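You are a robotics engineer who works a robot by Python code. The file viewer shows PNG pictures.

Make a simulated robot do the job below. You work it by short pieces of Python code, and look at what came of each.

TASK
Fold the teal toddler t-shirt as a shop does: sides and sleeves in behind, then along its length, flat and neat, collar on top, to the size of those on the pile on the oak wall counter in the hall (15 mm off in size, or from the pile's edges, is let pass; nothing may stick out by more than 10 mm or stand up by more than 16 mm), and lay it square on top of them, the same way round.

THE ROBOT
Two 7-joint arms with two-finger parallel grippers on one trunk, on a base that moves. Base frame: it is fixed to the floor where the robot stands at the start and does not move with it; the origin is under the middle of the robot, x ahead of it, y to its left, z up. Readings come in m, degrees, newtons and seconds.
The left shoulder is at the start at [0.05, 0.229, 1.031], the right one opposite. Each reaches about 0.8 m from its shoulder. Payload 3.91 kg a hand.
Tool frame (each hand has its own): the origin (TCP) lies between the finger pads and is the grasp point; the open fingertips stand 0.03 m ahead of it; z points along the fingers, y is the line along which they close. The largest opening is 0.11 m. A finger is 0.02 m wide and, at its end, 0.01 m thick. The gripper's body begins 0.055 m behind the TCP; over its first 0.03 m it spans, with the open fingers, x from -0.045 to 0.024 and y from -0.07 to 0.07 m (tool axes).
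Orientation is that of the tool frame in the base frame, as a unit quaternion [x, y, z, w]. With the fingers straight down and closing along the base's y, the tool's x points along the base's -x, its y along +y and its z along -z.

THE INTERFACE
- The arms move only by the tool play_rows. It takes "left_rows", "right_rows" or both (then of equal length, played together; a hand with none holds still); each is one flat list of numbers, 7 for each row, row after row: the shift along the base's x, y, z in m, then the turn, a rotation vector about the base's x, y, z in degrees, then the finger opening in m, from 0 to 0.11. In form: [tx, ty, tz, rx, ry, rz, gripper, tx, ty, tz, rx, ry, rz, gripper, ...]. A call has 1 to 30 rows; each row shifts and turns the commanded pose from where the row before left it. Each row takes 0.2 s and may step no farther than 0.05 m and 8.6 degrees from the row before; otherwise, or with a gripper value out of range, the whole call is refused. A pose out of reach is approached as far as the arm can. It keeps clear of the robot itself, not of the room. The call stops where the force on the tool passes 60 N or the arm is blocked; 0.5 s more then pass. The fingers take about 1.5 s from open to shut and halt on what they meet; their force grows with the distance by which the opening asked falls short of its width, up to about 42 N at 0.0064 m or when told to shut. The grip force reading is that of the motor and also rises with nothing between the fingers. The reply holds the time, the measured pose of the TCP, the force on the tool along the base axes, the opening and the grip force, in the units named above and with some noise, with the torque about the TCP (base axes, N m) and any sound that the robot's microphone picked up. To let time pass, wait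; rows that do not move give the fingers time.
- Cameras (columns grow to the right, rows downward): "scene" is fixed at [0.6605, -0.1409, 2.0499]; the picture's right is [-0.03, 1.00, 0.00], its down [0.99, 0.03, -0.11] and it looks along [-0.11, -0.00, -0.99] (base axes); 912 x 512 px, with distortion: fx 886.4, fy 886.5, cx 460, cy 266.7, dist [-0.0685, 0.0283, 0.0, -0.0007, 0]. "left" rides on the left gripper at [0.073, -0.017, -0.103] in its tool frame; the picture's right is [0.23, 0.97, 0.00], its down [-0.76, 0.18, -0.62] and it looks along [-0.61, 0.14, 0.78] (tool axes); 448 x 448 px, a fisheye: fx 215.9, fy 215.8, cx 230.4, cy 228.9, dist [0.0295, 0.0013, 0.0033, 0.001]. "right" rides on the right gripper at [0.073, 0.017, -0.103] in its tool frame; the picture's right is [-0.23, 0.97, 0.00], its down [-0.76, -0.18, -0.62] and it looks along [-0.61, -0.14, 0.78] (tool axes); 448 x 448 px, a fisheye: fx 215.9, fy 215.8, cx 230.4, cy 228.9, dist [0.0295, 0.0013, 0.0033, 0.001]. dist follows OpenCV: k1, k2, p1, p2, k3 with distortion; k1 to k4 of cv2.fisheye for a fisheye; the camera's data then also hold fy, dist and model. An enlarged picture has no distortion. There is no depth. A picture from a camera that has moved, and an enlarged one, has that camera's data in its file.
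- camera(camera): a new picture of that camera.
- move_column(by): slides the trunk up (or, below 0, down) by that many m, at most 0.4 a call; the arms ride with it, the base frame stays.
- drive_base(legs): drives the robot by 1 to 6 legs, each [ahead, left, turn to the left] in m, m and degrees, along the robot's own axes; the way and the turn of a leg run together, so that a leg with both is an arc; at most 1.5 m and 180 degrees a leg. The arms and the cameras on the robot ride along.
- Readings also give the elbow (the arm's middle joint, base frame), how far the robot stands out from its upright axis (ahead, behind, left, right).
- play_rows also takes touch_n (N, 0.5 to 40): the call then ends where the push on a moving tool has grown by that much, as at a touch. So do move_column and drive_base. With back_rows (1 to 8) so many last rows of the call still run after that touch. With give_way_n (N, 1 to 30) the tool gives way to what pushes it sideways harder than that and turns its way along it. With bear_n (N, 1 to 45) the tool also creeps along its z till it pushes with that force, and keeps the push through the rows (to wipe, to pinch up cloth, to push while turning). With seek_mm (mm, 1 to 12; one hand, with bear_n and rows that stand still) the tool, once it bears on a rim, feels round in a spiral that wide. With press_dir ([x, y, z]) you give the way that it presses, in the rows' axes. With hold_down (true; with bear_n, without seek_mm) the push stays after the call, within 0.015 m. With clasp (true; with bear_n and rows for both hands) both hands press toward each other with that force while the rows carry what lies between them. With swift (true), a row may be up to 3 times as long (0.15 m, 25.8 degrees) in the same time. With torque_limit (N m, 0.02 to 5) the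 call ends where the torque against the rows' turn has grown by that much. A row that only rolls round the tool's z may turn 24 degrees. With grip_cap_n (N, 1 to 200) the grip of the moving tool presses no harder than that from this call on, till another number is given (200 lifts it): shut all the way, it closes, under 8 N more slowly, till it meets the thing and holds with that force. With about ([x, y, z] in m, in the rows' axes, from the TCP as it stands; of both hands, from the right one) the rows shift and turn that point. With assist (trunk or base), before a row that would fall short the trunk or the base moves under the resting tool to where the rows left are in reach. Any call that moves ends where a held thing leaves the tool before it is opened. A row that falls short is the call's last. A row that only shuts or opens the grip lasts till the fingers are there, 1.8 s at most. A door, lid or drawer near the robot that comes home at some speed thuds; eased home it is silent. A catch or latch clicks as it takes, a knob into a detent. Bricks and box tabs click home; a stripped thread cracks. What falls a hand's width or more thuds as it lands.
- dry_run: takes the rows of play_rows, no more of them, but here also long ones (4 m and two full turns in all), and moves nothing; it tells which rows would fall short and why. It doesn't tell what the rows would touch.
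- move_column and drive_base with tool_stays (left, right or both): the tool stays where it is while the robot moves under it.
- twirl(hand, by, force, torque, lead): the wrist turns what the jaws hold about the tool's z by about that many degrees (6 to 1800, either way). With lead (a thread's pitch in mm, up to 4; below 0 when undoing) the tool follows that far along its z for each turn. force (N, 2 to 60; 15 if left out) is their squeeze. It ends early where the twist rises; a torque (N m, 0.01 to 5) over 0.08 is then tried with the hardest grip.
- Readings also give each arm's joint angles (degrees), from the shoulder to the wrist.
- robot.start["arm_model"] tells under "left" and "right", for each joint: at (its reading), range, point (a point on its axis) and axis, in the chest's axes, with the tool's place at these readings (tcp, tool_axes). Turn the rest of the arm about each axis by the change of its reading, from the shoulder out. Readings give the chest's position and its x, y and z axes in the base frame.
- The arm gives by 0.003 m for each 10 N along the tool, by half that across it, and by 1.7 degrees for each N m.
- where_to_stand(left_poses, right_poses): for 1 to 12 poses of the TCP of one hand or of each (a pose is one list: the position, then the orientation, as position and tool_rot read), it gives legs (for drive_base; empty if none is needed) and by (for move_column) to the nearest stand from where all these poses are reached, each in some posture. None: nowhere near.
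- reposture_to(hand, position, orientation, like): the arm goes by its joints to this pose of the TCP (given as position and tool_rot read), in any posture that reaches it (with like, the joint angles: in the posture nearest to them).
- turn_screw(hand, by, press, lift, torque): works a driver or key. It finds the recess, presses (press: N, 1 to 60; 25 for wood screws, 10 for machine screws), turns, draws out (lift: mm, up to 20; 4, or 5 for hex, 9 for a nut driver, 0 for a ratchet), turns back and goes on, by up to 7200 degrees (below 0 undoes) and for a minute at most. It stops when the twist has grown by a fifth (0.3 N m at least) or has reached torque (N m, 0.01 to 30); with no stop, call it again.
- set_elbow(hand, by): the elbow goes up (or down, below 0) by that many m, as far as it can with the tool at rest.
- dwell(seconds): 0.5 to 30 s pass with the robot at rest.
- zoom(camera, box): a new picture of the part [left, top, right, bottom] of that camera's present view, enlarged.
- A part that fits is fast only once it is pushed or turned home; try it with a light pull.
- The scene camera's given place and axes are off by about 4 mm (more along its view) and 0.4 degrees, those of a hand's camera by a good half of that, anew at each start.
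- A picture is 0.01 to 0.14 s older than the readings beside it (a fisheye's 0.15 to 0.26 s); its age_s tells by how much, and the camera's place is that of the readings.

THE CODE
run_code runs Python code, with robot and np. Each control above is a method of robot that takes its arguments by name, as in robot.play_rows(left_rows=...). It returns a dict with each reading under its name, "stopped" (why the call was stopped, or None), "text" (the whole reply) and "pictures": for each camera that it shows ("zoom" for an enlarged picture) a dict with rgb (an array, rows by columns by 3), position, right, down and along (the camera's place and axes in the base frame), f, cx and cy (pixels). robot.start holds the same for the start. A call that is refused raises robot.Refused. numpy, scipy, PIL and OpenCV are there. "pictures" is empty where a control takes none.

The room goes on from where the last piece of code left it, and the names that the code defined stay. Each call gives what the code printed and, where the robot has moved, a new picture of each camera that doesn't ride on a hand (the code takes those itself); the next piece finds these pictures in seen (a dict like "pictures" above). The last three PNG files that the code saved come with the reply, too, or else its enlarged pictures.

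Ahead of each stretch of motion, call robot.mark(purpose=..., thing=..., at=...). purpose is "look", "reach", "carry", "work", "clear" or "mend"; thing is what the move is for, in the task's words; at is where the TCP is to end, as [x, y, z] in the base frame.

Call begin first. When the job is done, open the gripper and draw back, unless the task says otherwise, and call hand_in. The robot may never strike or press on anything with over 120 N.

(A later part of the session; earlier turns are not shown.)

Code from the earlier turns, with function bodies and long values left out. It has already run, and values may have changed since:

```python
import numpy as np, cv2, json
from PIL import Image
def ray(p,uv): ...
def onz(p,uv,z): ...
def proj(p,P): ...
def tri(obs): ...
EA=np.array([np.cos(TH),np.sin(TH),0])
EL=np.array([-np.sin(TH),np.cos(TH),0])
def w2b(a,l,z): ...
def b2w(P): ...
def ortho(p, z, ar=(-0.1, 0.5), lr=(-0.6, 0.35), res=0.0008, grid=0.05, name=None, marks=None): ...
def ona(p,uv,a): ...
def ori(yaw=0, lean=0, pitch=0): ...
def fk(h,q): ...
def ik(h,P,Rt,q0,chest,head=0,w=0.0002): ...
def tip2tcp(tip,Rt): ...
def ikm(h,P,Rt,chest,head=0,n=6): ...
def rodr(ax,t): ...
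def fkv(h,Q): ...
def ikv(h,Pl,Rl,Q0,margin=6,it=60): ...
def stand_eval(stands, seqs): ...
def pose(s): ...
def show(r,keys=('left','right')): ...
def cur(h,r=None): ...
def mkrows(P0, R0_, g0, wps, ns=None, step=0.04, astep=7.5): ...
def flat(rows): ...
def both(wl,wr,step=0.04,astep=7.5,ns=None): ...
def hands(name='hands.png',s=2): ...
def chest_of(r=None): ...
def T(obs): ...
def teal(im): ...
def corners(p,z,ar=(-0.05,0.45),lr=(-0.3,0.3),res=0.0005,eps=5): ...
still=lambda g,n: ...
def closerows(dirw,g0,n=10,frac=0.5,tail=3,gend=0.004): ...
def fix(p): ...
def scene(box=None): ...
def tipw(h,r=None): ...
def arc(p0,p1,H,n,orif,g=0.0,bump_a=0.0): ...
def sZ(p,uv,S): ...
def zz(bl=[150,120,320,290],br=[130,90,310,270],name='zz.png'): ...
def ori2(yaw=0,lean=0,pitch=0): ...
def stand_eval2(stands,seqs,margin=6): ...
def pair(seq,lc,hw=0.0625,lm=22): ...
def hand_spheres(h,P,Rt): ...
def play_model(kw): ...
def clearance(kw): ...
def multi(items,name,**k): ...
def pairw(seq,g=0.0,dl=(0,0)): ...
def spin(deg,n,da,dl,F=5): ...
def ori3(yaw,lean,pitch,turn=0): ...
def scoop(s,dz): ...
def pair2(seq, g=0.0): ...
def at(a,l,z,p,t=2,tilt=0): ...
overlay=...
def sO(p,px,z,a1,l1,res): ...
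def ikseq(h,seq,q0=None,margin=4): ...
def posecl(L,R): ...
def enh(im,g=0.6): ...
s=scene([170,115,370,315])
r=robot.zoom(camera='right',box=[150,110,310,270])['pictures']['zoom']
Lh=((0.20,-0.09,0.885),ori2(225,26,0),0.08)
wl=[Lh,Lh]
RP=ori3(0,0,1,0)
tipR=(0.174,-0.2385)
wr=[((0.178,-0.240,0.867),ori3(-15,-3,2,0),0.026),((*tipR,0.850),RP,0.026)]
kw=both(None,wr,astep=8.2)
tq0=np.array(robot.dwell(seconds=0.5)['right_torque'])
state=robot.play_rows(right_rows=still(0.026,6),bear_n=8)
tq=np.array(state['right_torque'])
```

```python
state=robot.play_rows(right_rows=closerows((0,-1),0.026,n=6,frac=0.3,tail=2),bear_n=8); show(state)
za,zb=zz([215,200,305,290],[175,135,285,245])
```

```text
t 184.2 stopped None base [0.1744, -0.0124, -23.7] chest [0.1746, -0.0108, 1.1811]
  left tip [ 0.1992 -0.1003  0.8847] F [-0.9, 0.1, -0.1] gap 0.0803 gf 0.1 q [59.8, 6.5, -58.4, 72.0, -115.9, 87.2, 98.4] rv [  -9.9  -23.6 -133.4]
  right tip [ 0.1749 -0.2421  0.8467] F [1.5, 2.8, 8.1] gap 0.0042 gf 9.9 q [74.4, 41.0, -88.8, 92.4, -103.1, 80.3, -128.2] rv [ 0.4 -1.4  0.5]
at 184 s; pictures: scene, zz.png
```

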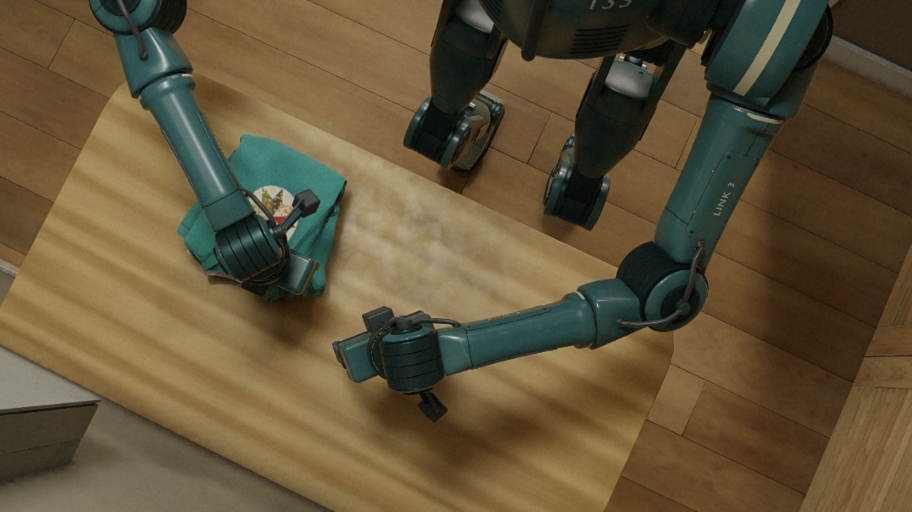

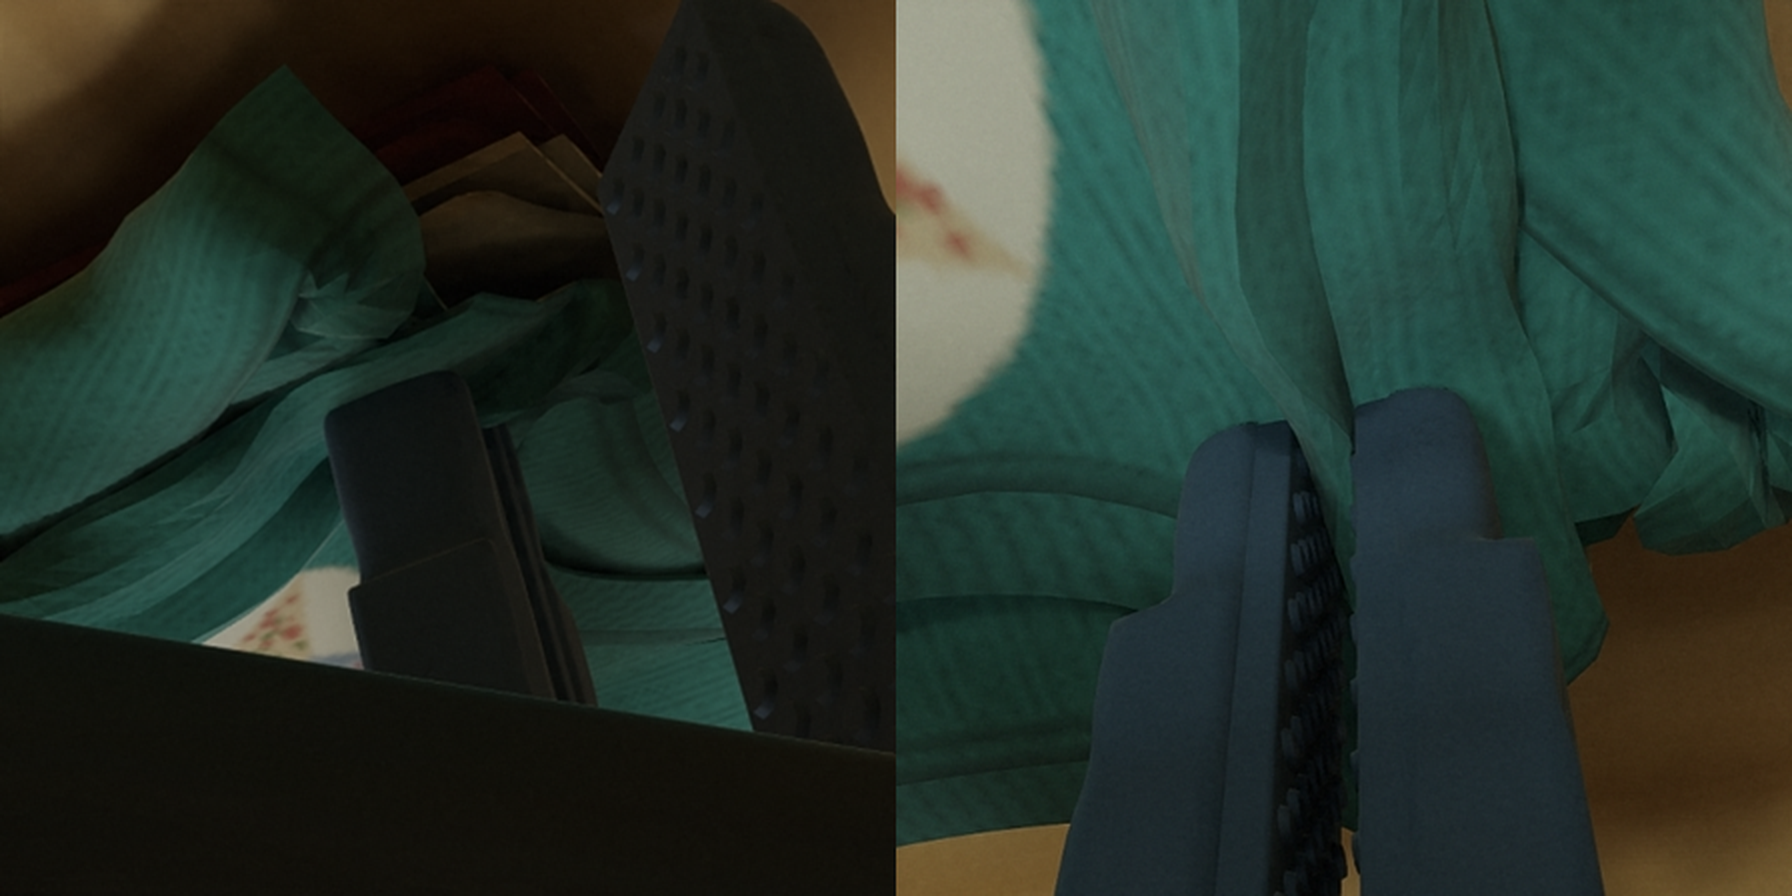

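```python
show(state)
t=tipw('right')
wr=[((t[0],t[1]-0.002,0.856),ori2(0,-4,2),0.0),((t[0]-0.004,t[1]-0.016,0.872),ori2(0,-17,7),0.0)]
kw=both(None,wr,ns=[2,3]); print(robot.dry_run(**kw)['text'])
robot.mark(purpose='mend',thing='teal t-shirt: lift the left shoulder off the hem flap',at=list(tip2tcp(w2b(0.145,-0.305,0.91),ori2(0,-45,22))))
state=robot.play_rows(**kw); show(state)
za,zb=zz([215,200,305,290],[185,135,315,265])
```

```text
t 184.2 stopped None base [0.1744, -0.0124, -23.7] chest [0.1746, -0.0108, 1.1811]
  left tip [ 0.1992 -0.1003  0.8847] F [-0.9, 0.1, -0.1] gap 0.0803 gf 0.1 q [59.8, 6.5, -58.4, 72.0, -115.9, 87.2, 98.4] rv [  -9.9  -23.6 -133.4]
  right tip [ 0.1749 -0.2421  0.8467] F [1.5, 2.8, 8.1] gap 0.0042 gf 9.9 q [74.4, 41.0, -88.8, 92.4, -103.1, 80.3, -128.2] rv [ 0.4 -1.4  0.5]
every row is in reach
t 185.7 stopped None base [0.1744, -0.0124, -23.7] chest [0.1751, -0.0113, 1.1811]
  left tip [ 0.1997 -0.1004  0.8844] F [-0.2, 0.2, -0.2] gap 0.0803 gf 0.1 q [59.8, 6.5, -58.4, 72.0, -115.9, 87.3, 98.4] rv [  -9.8  -23.6 -133.3]
  right tip [ 0.1703 -0.2601  0.8684] F [0.3, 0.8, 0.0] gap 0.0038 gf 8.4 q [69.9, 54.3, -82.0, 98.8, -94.8, 67.5, -138.3] rv [16.6 -6.4  0.7]
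at 186 s; pictures: scene, zz.png
```

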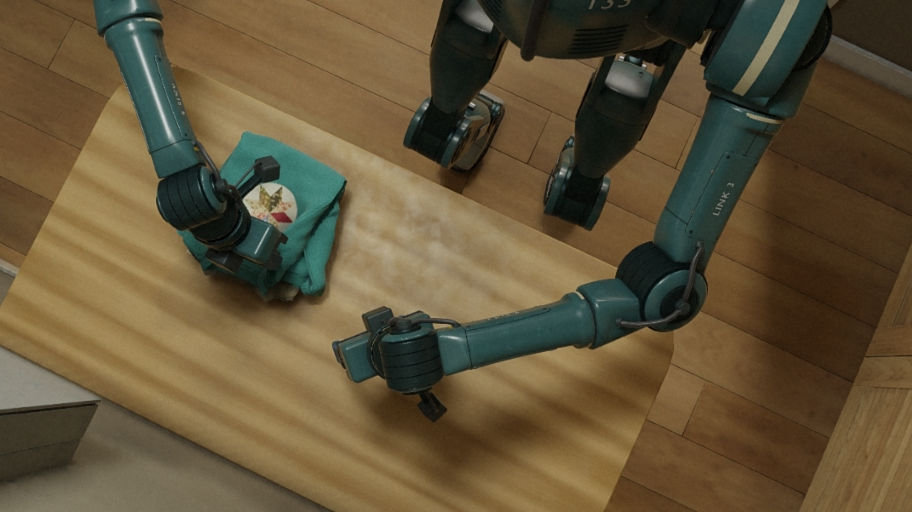

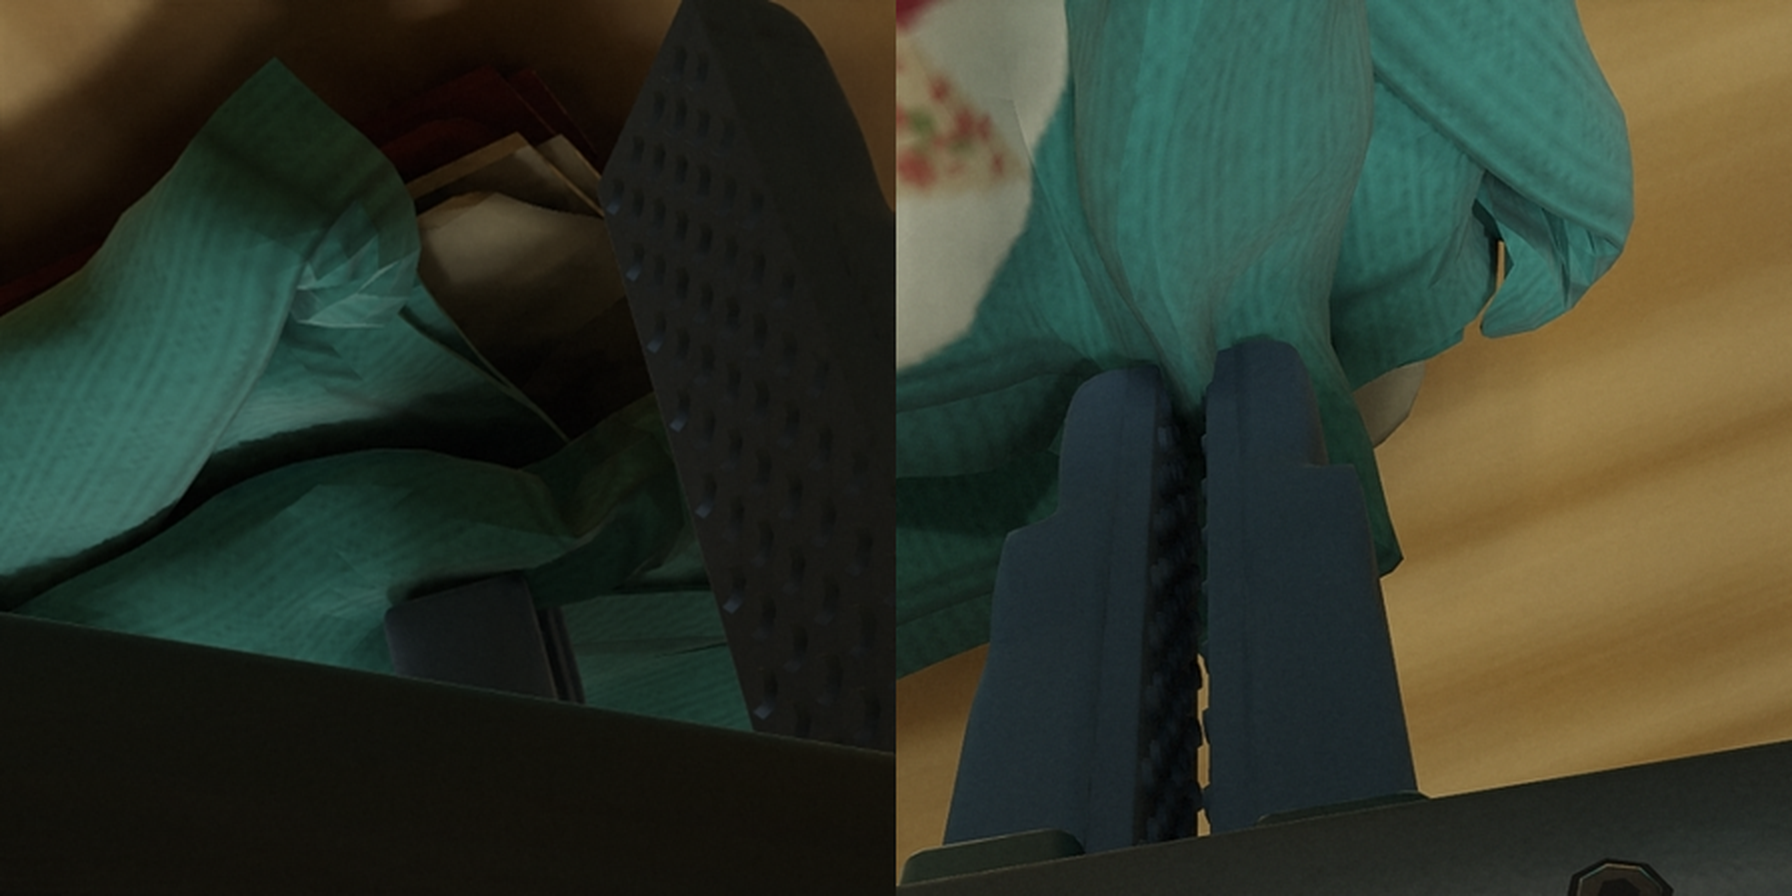

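```python
wr=[((0.160,-0.284,0.892),ori2(0,-33,14),0.0),((0.150,-0.308,0.912),ori2(0,-48,20),0.0)]
wl=[((0.192,-0.145,0.885),ori2(205,16,-2),0.034),((0.183,-0.198,0.874),ori2(185,12,-4),0.034)]
kw=both(wl,wr,ns=[4,4]); print(clearance(kw)); d=robot.dry_run(**kw)['text']; print(d)
if d.startswith('every row'):
    robot.mark(purpose='mend',thing='teal t-shirt: corner of the left hem flap',at=list(tip2tcp(w2b(0.18,-0.203,0.846),wl[-1][1])))
    state=robot.play_rows(**kw); show(state)
    l24,r24=hands()
    za,zb=zz([175,150,305,280],[215,120,375,280])
```

```text
hands 0.080 (row 8), wall 0.147
right hand would fall short: row 8 (row 8: joint 7 at its end (1 is at the shoulder); short by 0.007 m and 4.0 degrees; another posture of the arm reaches the last pose; with assist the robot looks for a place from which the rows are in reach)
at 186 s; pictures: scene
```

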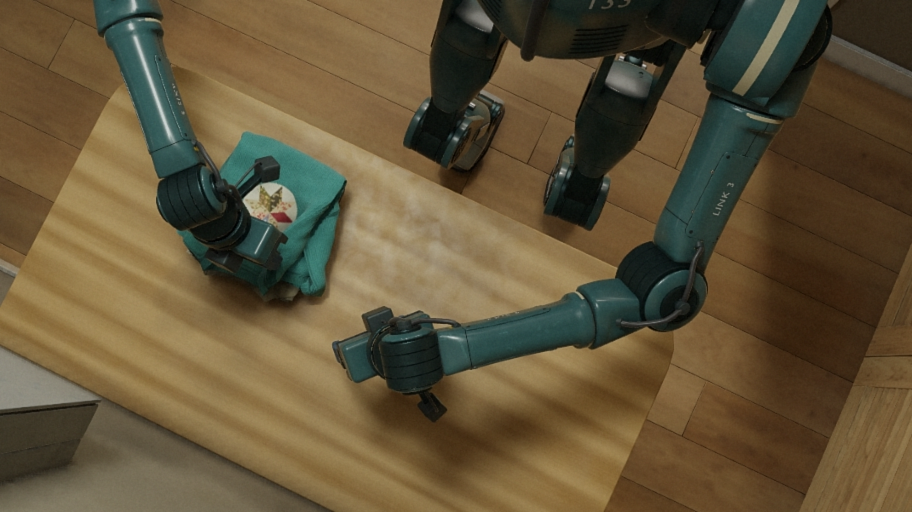

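```python
wr=[((0.160,-0.284,0.892),ori2(-9,-33,12),0.0),((0.150,-0.308,0.912),ori2(-18,-46,15),0.0)]
kw=both(wl,wr,ns=[4,4]); print(clearance(kw)); d=robot.dry_run(**kw)['text']; print(d)
if d.startswith('every row'):
    robot.mark(purpose='mend',thing='teal t-shirt: corner of the left hem flap',at=list(tip2tcp(w2b(0.18,-0.203,0.846),wl[-1][1])))
    state=robot.play_rows(**kw); show(state)
    l24,r24=hands()
    za,zb=zz([175,150,305,280],[215,120,375,280])
```

```text
hands 0.079 (row 8), wall 0.147
every row is in reach
t 187.8 stopped None base [0.1744, -0.0124, -23.7] chest [0.1751, -0.0114, 1.1809]
  left tip [ 0.1835 -0.1978  0.8741] F [-0.4, 0.1, 0.1] gap 0.0342 gf 0.2 q [68.8, -14.9, -67.8, 44.8, -113.5, 86.1, 59.8] rv [  -7.1  -18.1 -173.7]
  right tip [ 0.1499 -0.3078  0.9112] F [0.1, 0.9, 0.2] gap 0.0038 gf 7.5 q [55.6, 71.7, -69.6, 96.1, -56.1, 54.8, -164.1] rv [ 47.3  -7.1 -10.8]
at 188 s; pictures: scene, hands.png, zz.png
```

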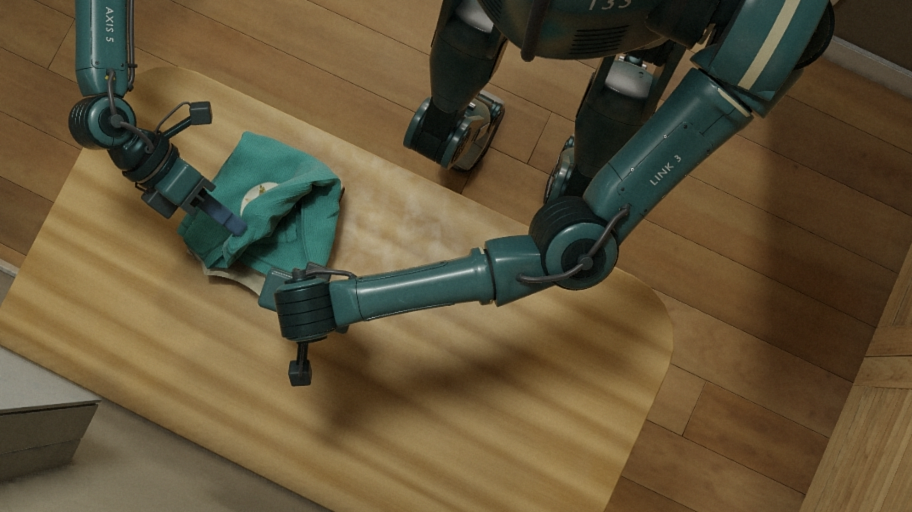

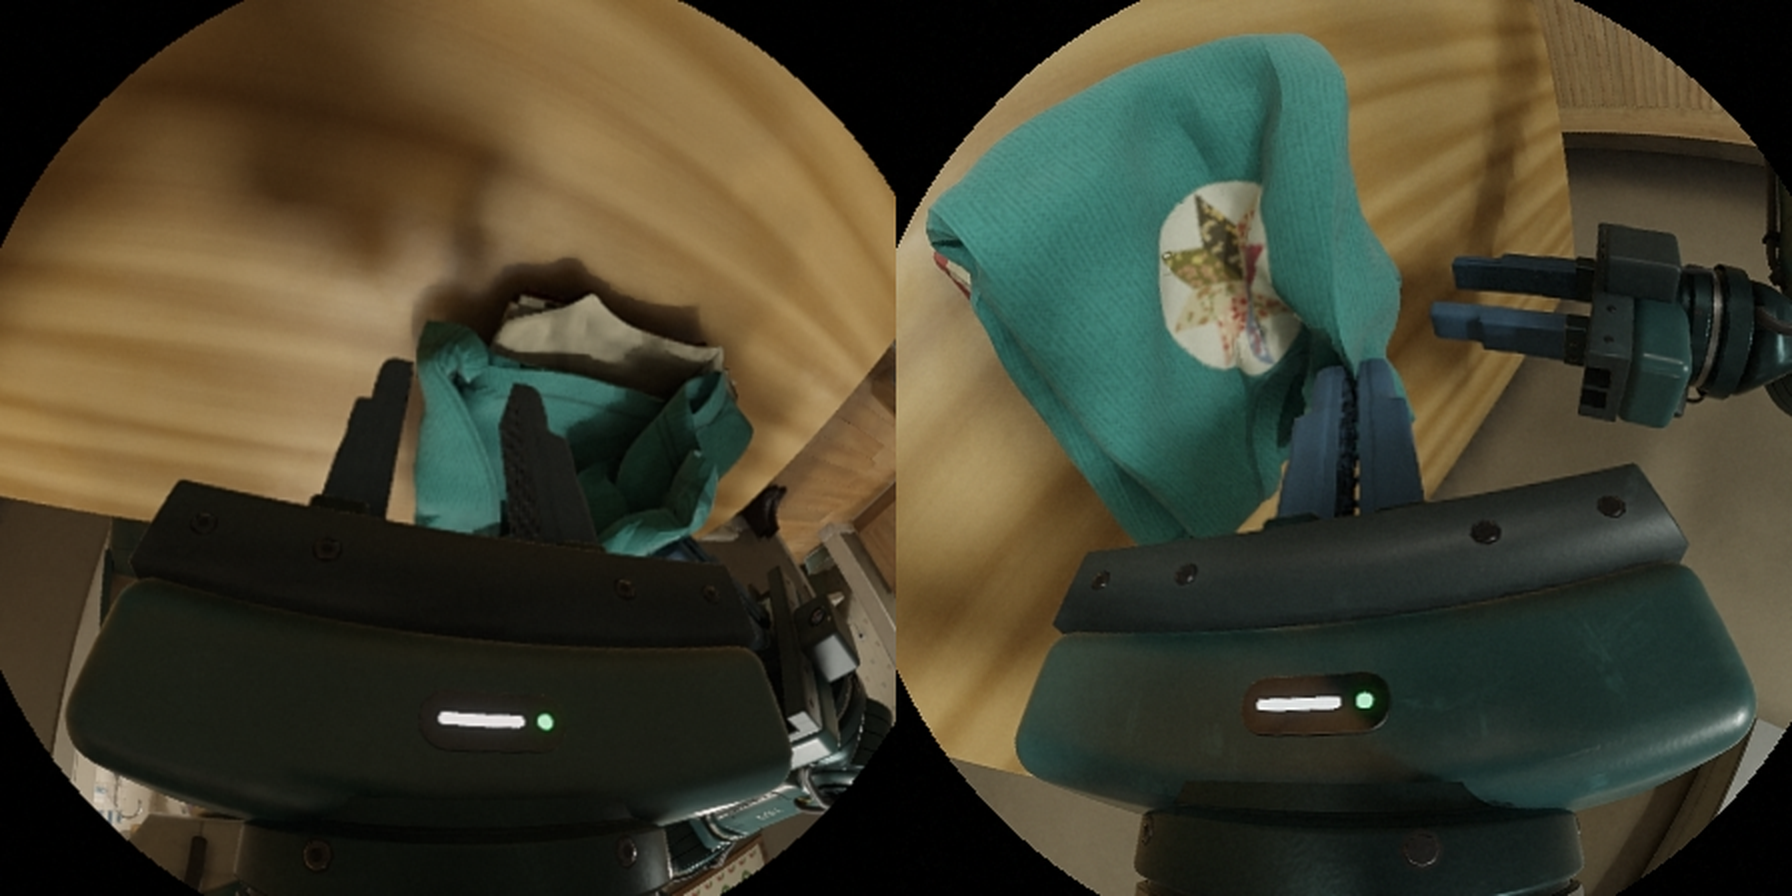

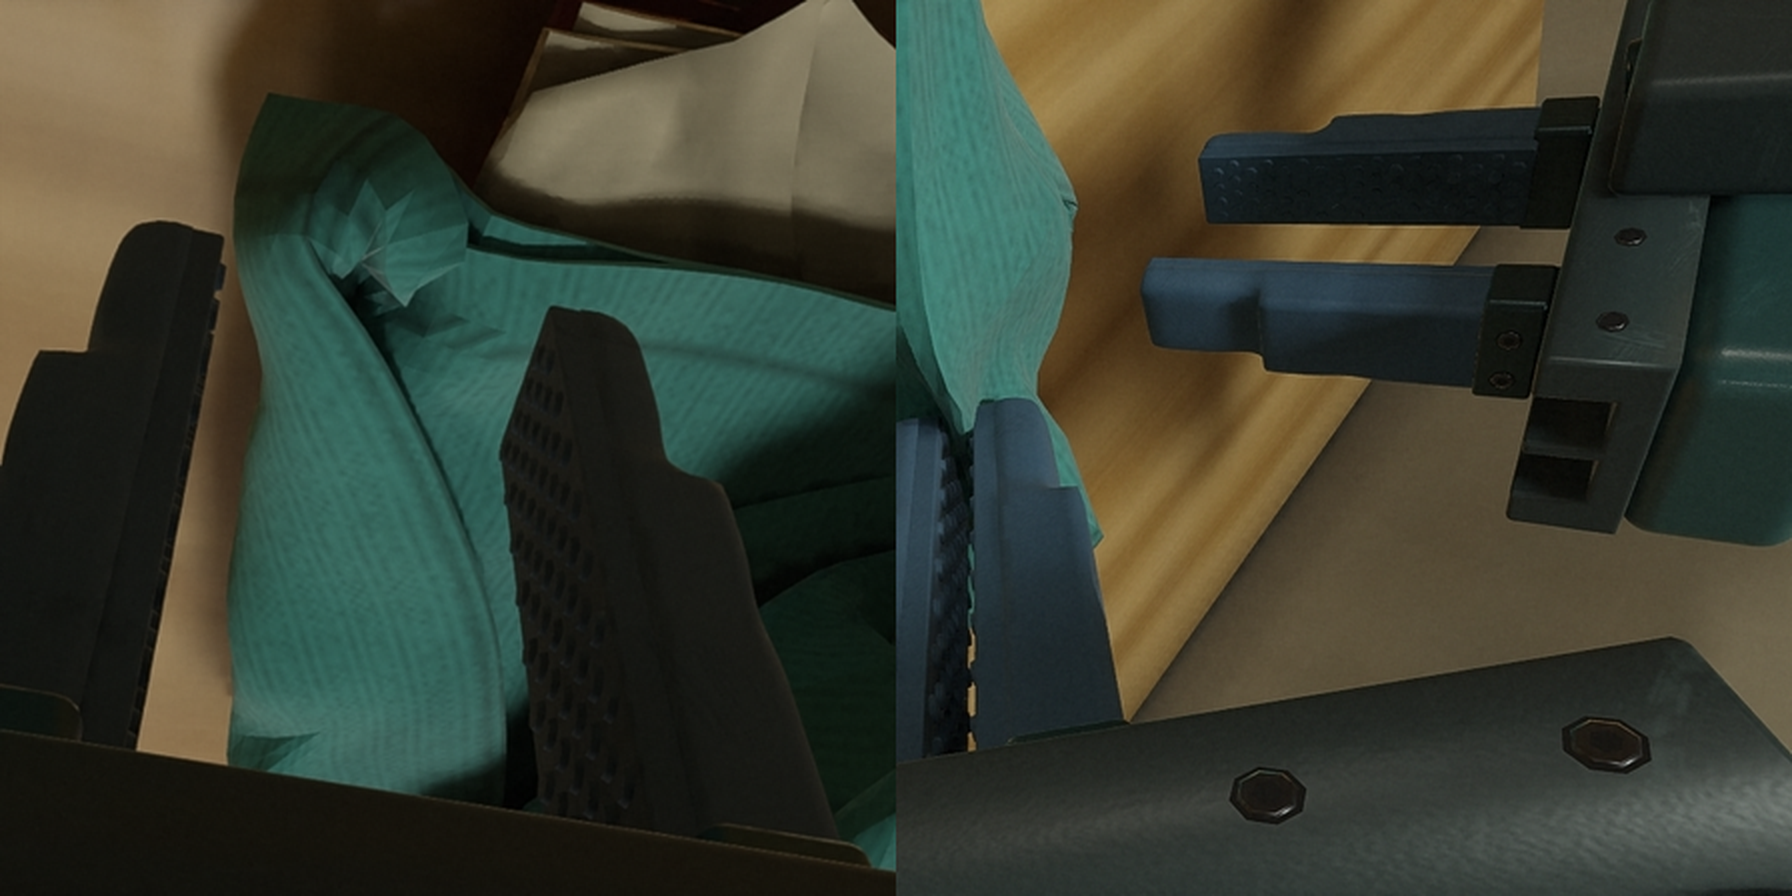

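```python
l25z=za
s=scene([190,135,370,315]); overlay(s,0.848,'ov.png')
zc=robot.zoom(camera='left',box=[200,155,265,220])['pictures']['zoom']; zd=robot.zoom(camera='left',box=[240,150,390,300])['pictures']['zoom']
Image.fromarray(np.hstack([enh(zc['rgb'],0.8),enh(zd['rgb'],0.7)])).resize((1792,896),Image.LANCZOS).save('zz.png')
ortho(robot.zoom(camera='left',box=[180,130,340,290])['pictures']['zoom'],0.85,(0.08,0.22),(-0.30,-0.16),0.00015,0.01,'o_l.png')
```

```text
at 188 s; pictures: ov.png, zz.png, o_l.png
```

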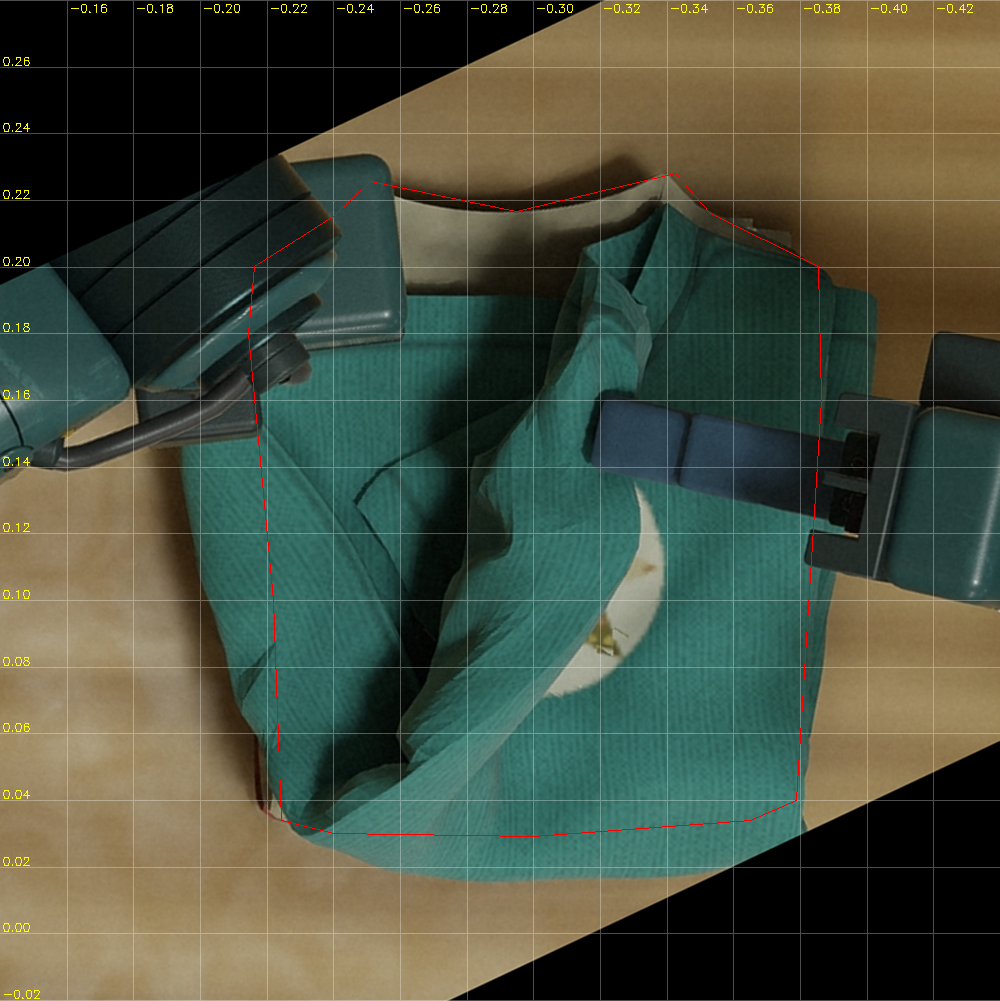

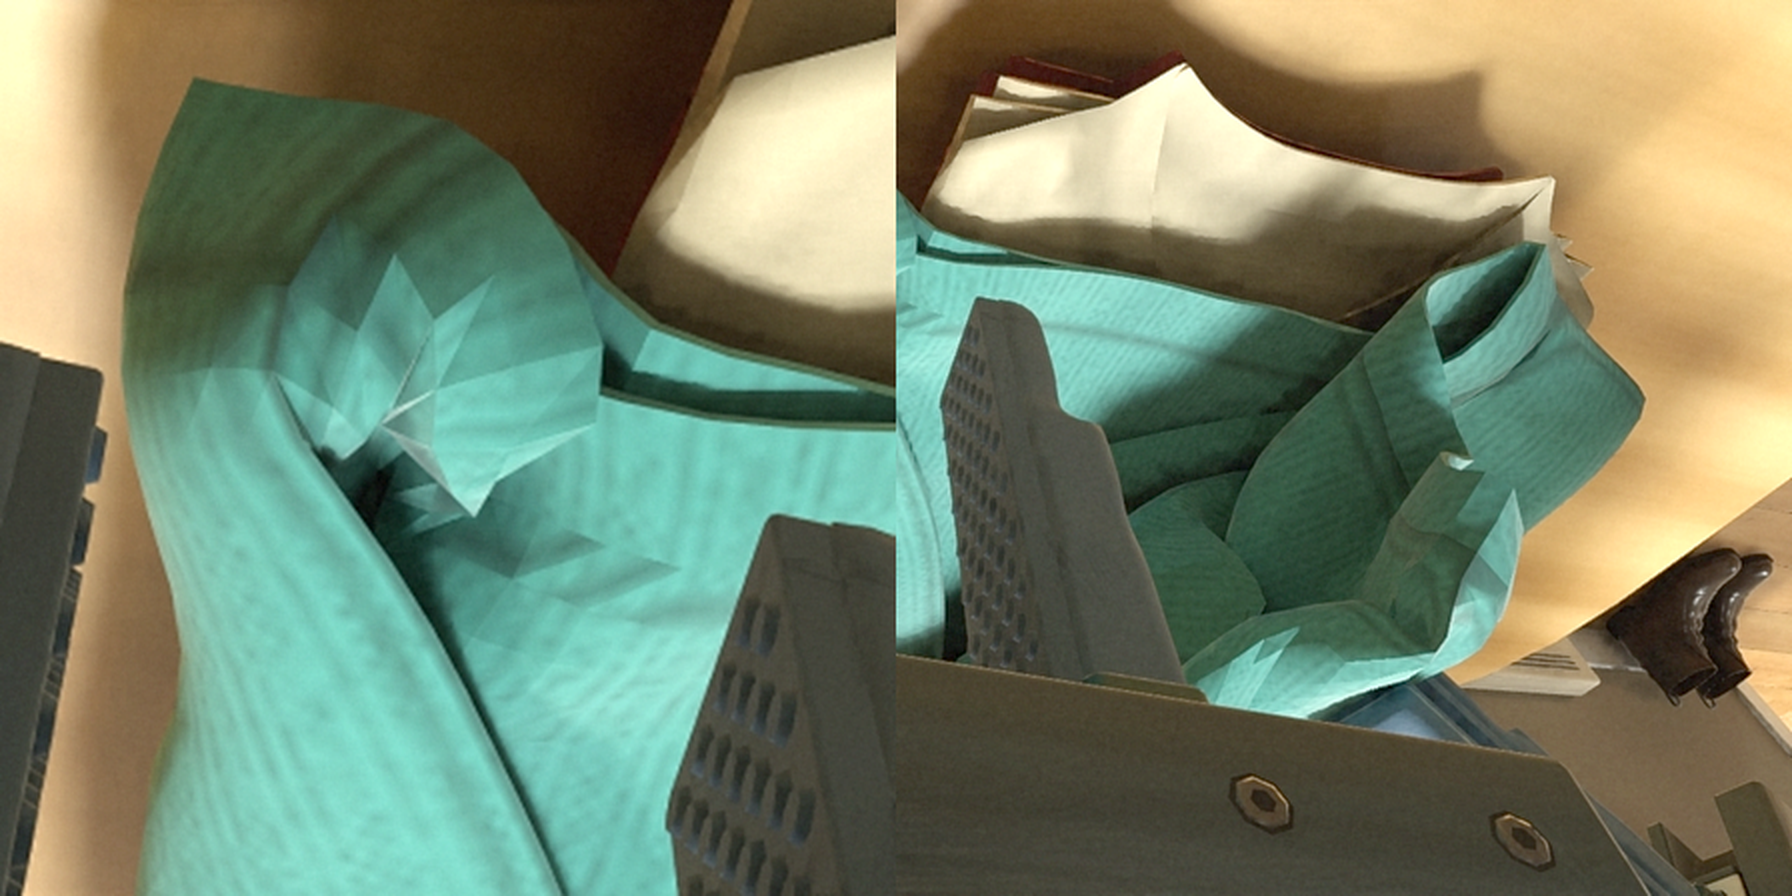

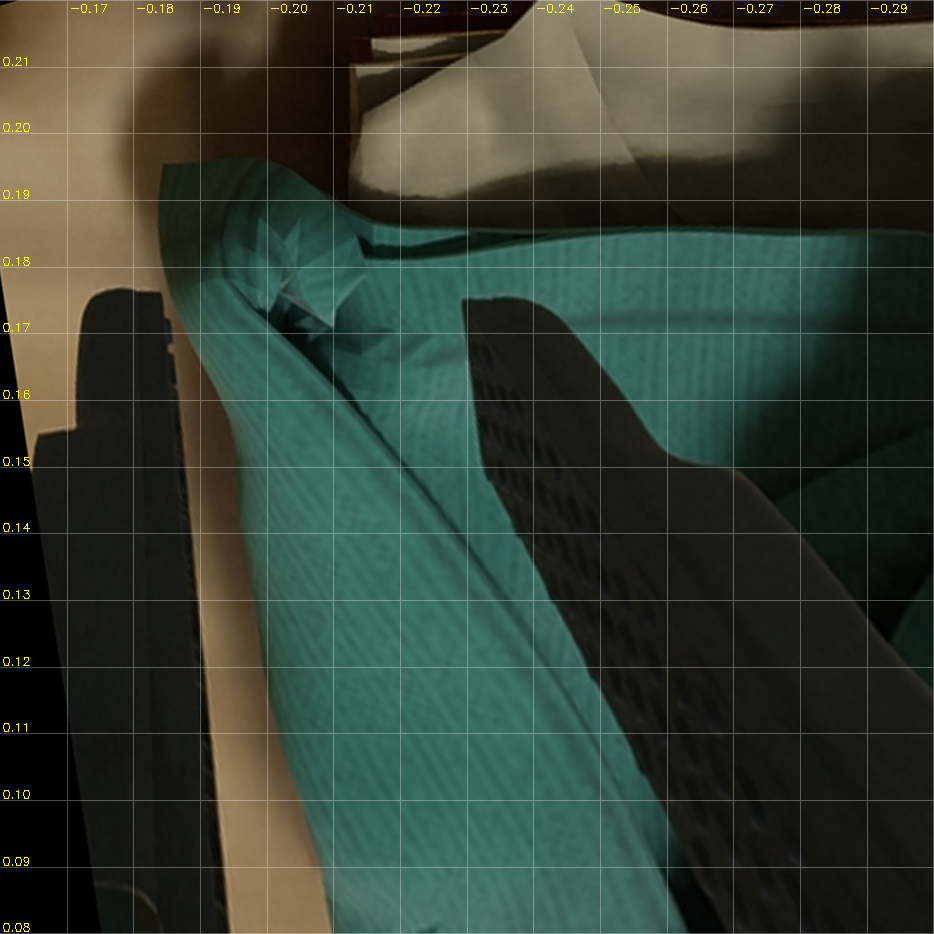

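```python
P,Rt=cur('left'); g=state['left_finger_gap']
for sy in (-1,1):
    X=P+Rt.apply([0.010,sy*g/2,0.03]); uv=proj(l25z,X)[0]; print(sy,np.round(b2w(X),4),np.round(uv*2,0), np.round(b2w(onz(l25z,uv,0.85)[0]),4))
print(b2w(l25z['position']))
# same camera, two places: height of the notch and the lobe tip
for k,(a_,b_) in {'tip':((275,60),(268,94)),'apex':((303,265),(310,243))}.items(): pass
LPo=ori2(183,9,-2); tipL=(0.186,-0.2035)
kw=both([((*tipL,0.862),LPo,0.034),((*tipL,0.8475),LPo,0.034)],None,ns=[2,3]); print(robot.dry_run(**kw)['text'])
```

```text
-1 [ 0.1917 -0.1803  0.8698] [243. 209.] [ 0.1802 -0.1856  0.85  ]
1 [ 0.1951 -0.2136  0.8767] [559. 278.] [ 0.1794 -0.2288  0.85  ]
[ 0.264  -0.1469  0.9942]
every row is in reach
at 188 s; pictures: scene
```

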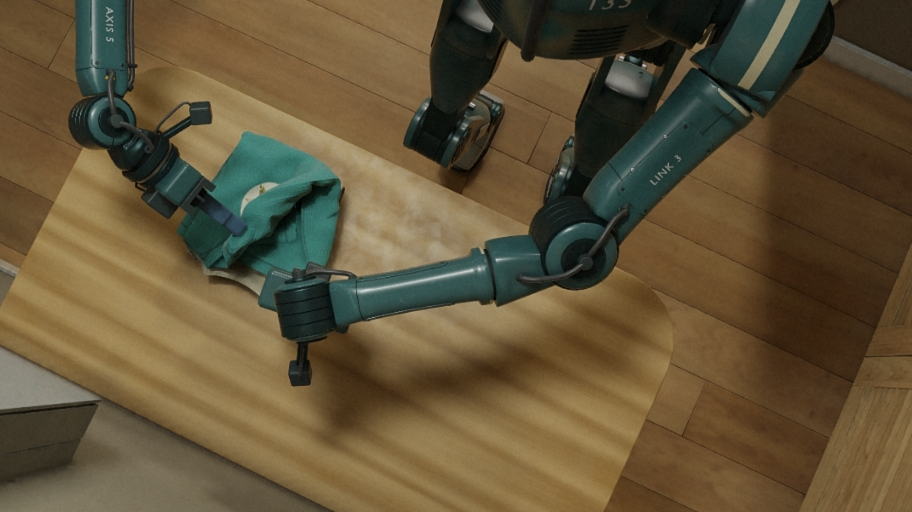

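```python
LPo=ori2(183,9,-2); tipL=(0.187,-0.2035)
kw=both([((*tipL,0.862),LPo,0.034),((*tipL,0.8475),LPo,0.034)],None,ns=[2,3])
state=robot.play_rows(**kw); show(state)
za,zb=zz([180,145,290,255],[250,130,380,260])
s=scene([230,200,370,330]); ortho(s,0.848,(0.10,0.24),(-0.30,-0.16),0.00015,0.01,'o_s.png');
```

```text
t 189.1 stopped None base [0.1744, -0.0124, -23.7] chest [0.1749, -0.0116, 1.1809]
  left tip [ 0.1866 -0.2038  0.8475] F [-0.5, 0.2, -0.2] gap 0.0342 gf 0.1 q [68.4, -19.0, -71.2, 37.9, -115.9, 83.0, 56.6] rv [  -3.4  -13.4 -176.3]
  right tip [ 0.1499 -0.3078  0.9112] F [0.0, 0.9, 0.3] gap 0.0038 gf 7.5 q [55.6, 71.7, -69.6, 96.1, -56.2, 54.8, -164.0] rv [ 47.2  -7.1 -10.8]
at 189 s; pictures: scene, zz.png, o_s.png
```

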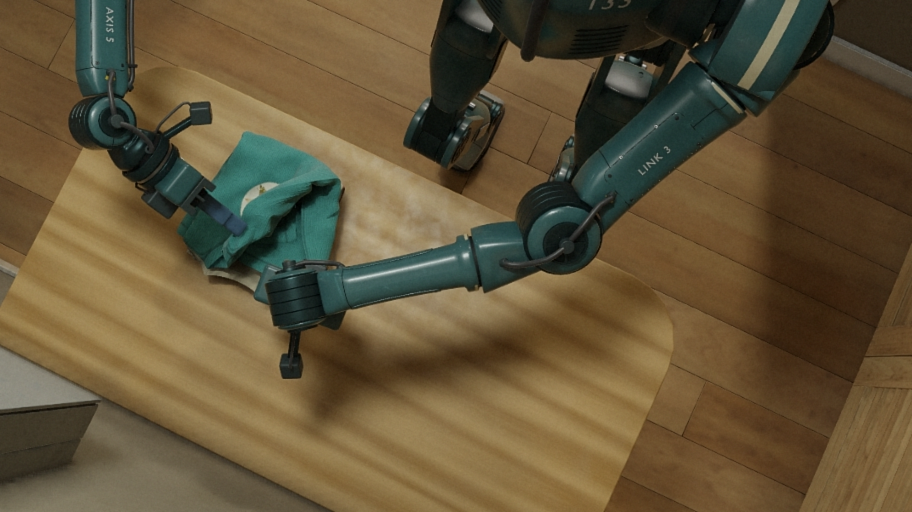

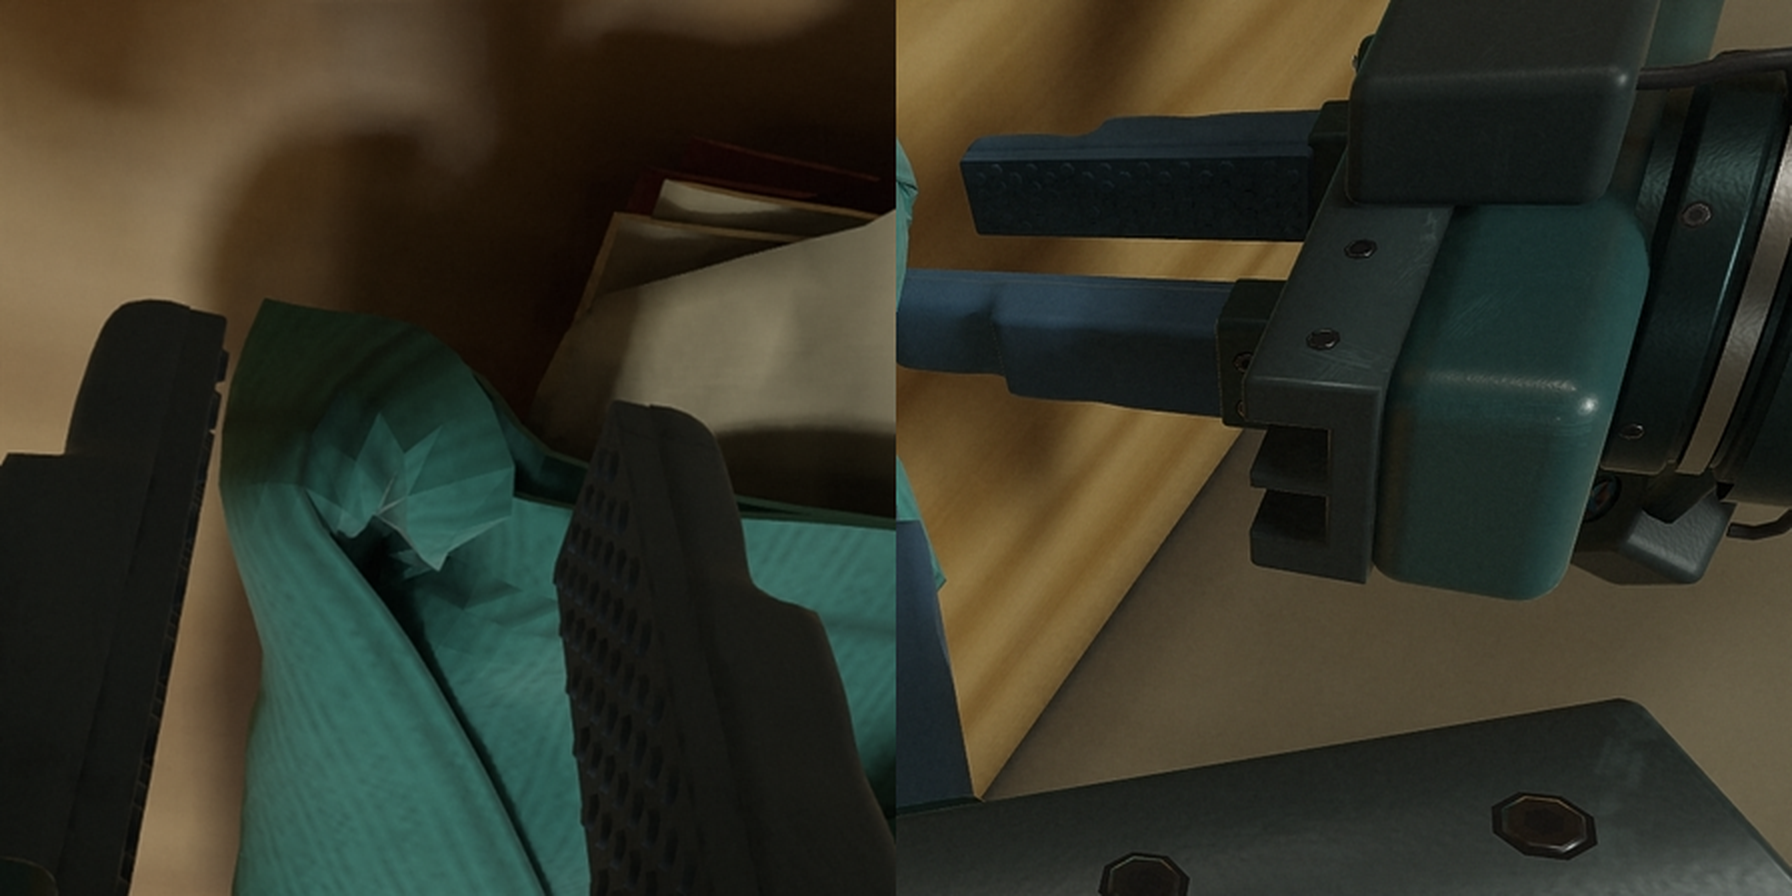

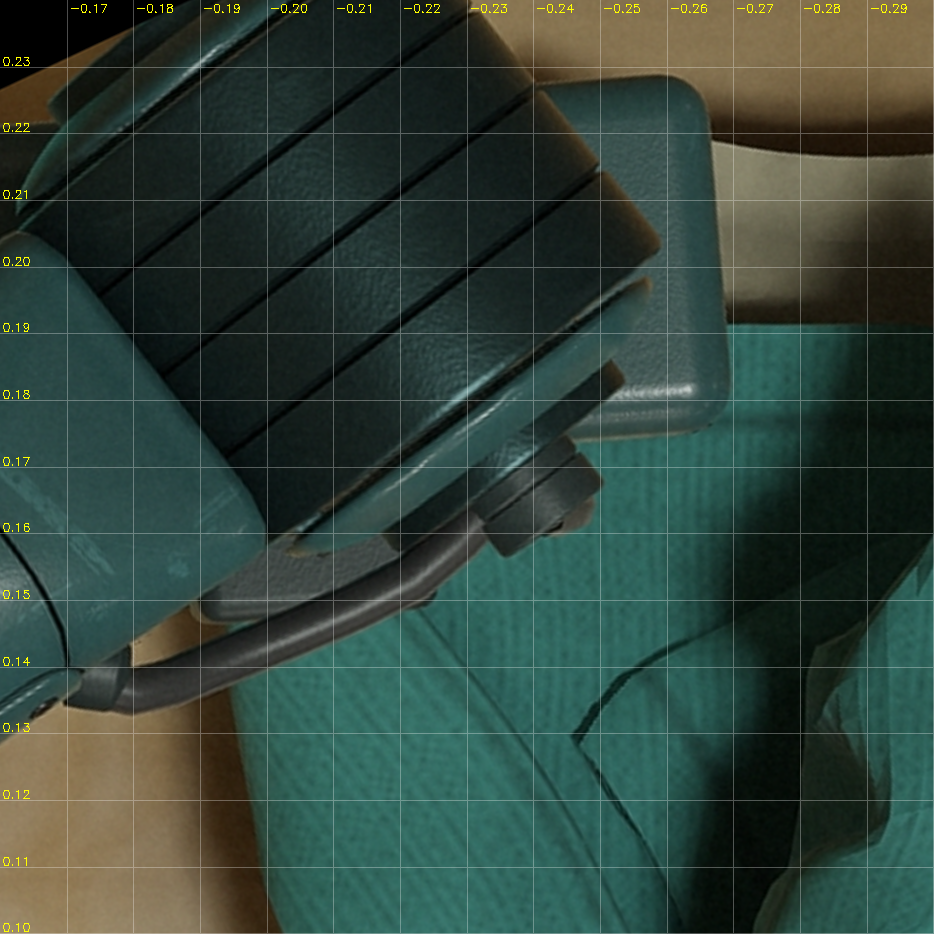

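```python
l26z=za
for k,(a_,b_) in {'corner':((405,305),(440,570)),'tip':((268,94),(265,298)),'bend':((467,228),(514,466)),'bend2':((467,257),(512,518)),'notch':((345,278),(347,536)),'facet':((369,183),(381,413)),'pile corner':((544,30),(614,213)),'hem lower':((492,215),(552,451))}.items():
    print(k,T([(l25z,sZ(l25z,a_,896)),(l26z,sZ(l26z,b_,896))]))
P,Rt=cur('left'); g=state['left_finger_gap']
for sy in (-1,1):
  for sx in (1,-1):
    X=P+Rt.apply([0.010*sx,sy*g/2,0.03]); uv=proj(l26z,X)[0]; print(sy,sx,np.round(b2w(X),4),np.round(uv*2,0))
print(b2w(l26z['position']))
```

```text
corner (array([ 0.1632, -0.2152,  0.8375]), [array([-0.2, -0.2]), array([0.3, 0.3])])
tip (array([ 0.1758, -0.195 ,  0.8091]), [array([-0.2, -0.4]), array([0.2, 0.5])])
bend (array([ 0.1769, -0.2194,  0.8369]), [array([-0.9, -1.3]), array([1.2, 1.7])])
bend2 (array([ 0.1801, -0.2151,  0.8505]), [array([0.1, 0.1]), array([-0.2, -0.2])])
notch (array([ 0.1714, -0.2018,  0.8461]), [array([-1. , -1.6]), array([1.3, 2.1])])
facet (array([ 0.1806, -0.2038,  0.8373]), [array([-0.6, -1.2]), array([0.9, 1.6])])
pile corner (array([ 0.2012, -0.2236,  0.8259]), [array([-0.3, -0.6]), array([0.4, 0.8])])
hem lower (array([ 0.177 , -0.2243,  0.8325]), [array([-0.4, -0.5]), array([0.5, 0.7])])
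-1 1 [ 0.1956 -0.1864  0.8445] [249. 284.]
-1 -1 [ 0.1757 -0.1874  0.8453] [213. 477.]
1 1 [ 0.1976 -0.2202  0.8496] [625. 365.]
1 -1 [ 0.1777 -0.2212  0.8504] [561. 546.]
[ 0.2629 -0.1625  0.9738]
at 189 s; pictures: none, as the robot has not moved
```

```python
zr=robot.zoom(camera='right',box=[225,135,290,200])['pictures']['zoom']
Image.fromarray(enh(zr['rgb'],0.8)).resize((896,896),Image.LANCZOS).save('zr.png')
P,Rt=cur('left'); g=state['left_finger_gap']
for sy in (-1,1):
  for sx in (1,-1):
    X=P+Rt.apply([0.010*sx,sy*g/2,0.03]); uv=proj(zr,X)[0]; print(sy,sx,np.round(b2w(X),4),np.round(uv*2,0))
print(b2w(zr['position']))
for X in [(0.177,-0.196,0.856),(0.177,-0.196,0.846),(0.185,-0.185,0.825)]: print(X,np.round(proj(zr,w2b(*X))[0]*2))
```

```text
-1 1 [ 0.1956 -0.1864  0.8445] [470. 198.]
-1 -1 [ 0.1757 -0.1874  0.8453] [422.  17.]
1 1 [ 0.1976 -0.2202  0.8496] [324. 431.]
1 -1 [ 0.1777 -0.2212  0.8504] [265. 254.]
[ 0.0569 -0.3757  1.0113]
(0.177, -0.196, 0.856) [468.  87.]
(0.177, -0.196, 0.846) [380.  82.]
(0.185, -0.185, 0.825) [297.  83.]
at 189 s; pictures: zr.png
```

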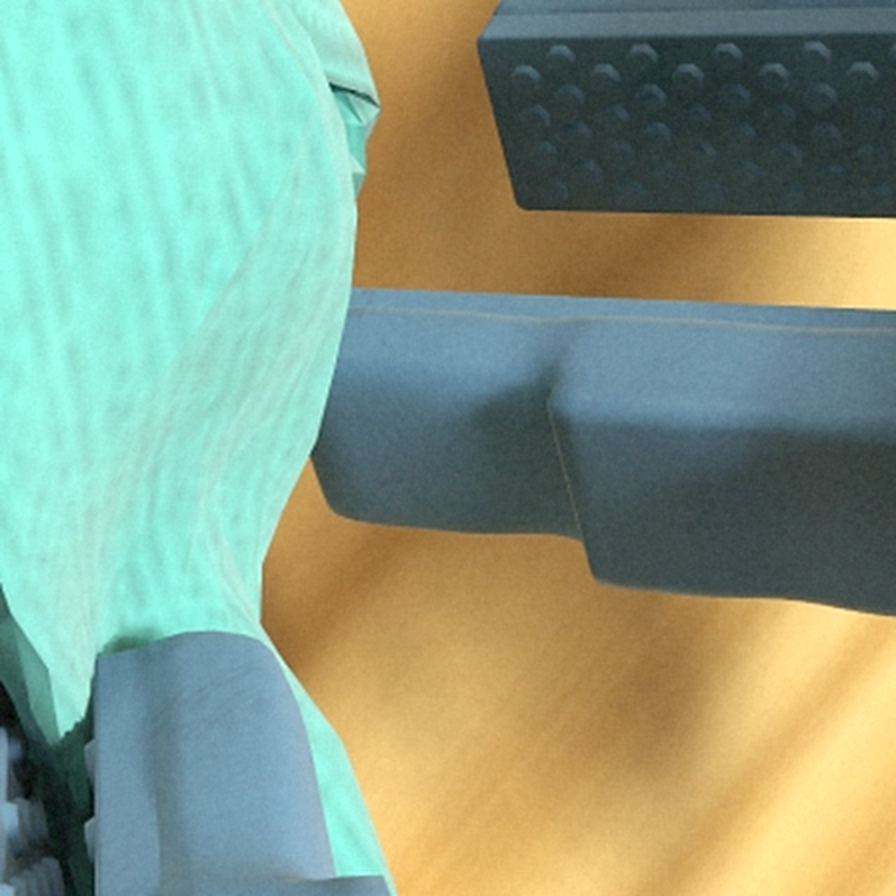

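```python
def TL(uL,uR): return T([(l26z,sZ(l26z,(uL[0]+17,uL[1]-35),896)),(zr,sZ(zr,(uR[0]-52,uR[1]-15),896))])
print('finger',TL((225,317),(518,208)))
print('apex',TL((300,487),(380,105)))
print('facet',TL((381,413),(365,170)))
# rays of the left camera, finger-corrected, cut with the top view's a
for k,uv,a_ in [('apex',(300,487),0.1785),('corner',(440,570),0.169),('bend',(514,466),0.185),('far hem',(440,345),0.191),('tip',(265,298),0.184),('hem on pile up',(850,520),0.1865),('hem on pile lo',(552,451),0.1885),('pile sh corner',(600,292),0.199)]:
    u=sZ(l26z,(uv[0]+17,uv[1]-35),896); X0=b2w(onz(l26z,u,0.85)[0]); X1=b2w(onz(l26z,u,0.82)[0]); f=(a_-X0[0])/(X1[0]-X0[0]); print(k,np.round(X0+f*(X1-X0),4))
```

```text
finger (array([ 0.1953, -0.1859,  0.8437]), [array([ 0.2, -0.2]), array([ 0.1, -0.2])])
apex (array([ 0.1772, -0.1975,  0.8406]), [array([-0.5,  0.4]), array([-0.3,  0.7])])
facet (array([ 0.1839, -0.202 ,  0.8387]), [array([-10.7,   7.4]), array([-4.5, 13.3])])
apex [ 0.1785 -0.1971  0.8424]
corner [ 0.169  -0.215   0.8389]
bend [ 0.185  -0.217   0.8425]
far hem [ 0.191  -0.209   0.8325]
tip [ 0.184  -0.1944  0.8161]
hem on pile up [ 0.1865 -0.2533  0.8437]
hem on pile lo [ 0.1885 -0.2192  0.8444]
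pile sh corner [ 0.199  -0.2235  0.8306]
at 189 s; pictures: none, as the robot has not moved
```

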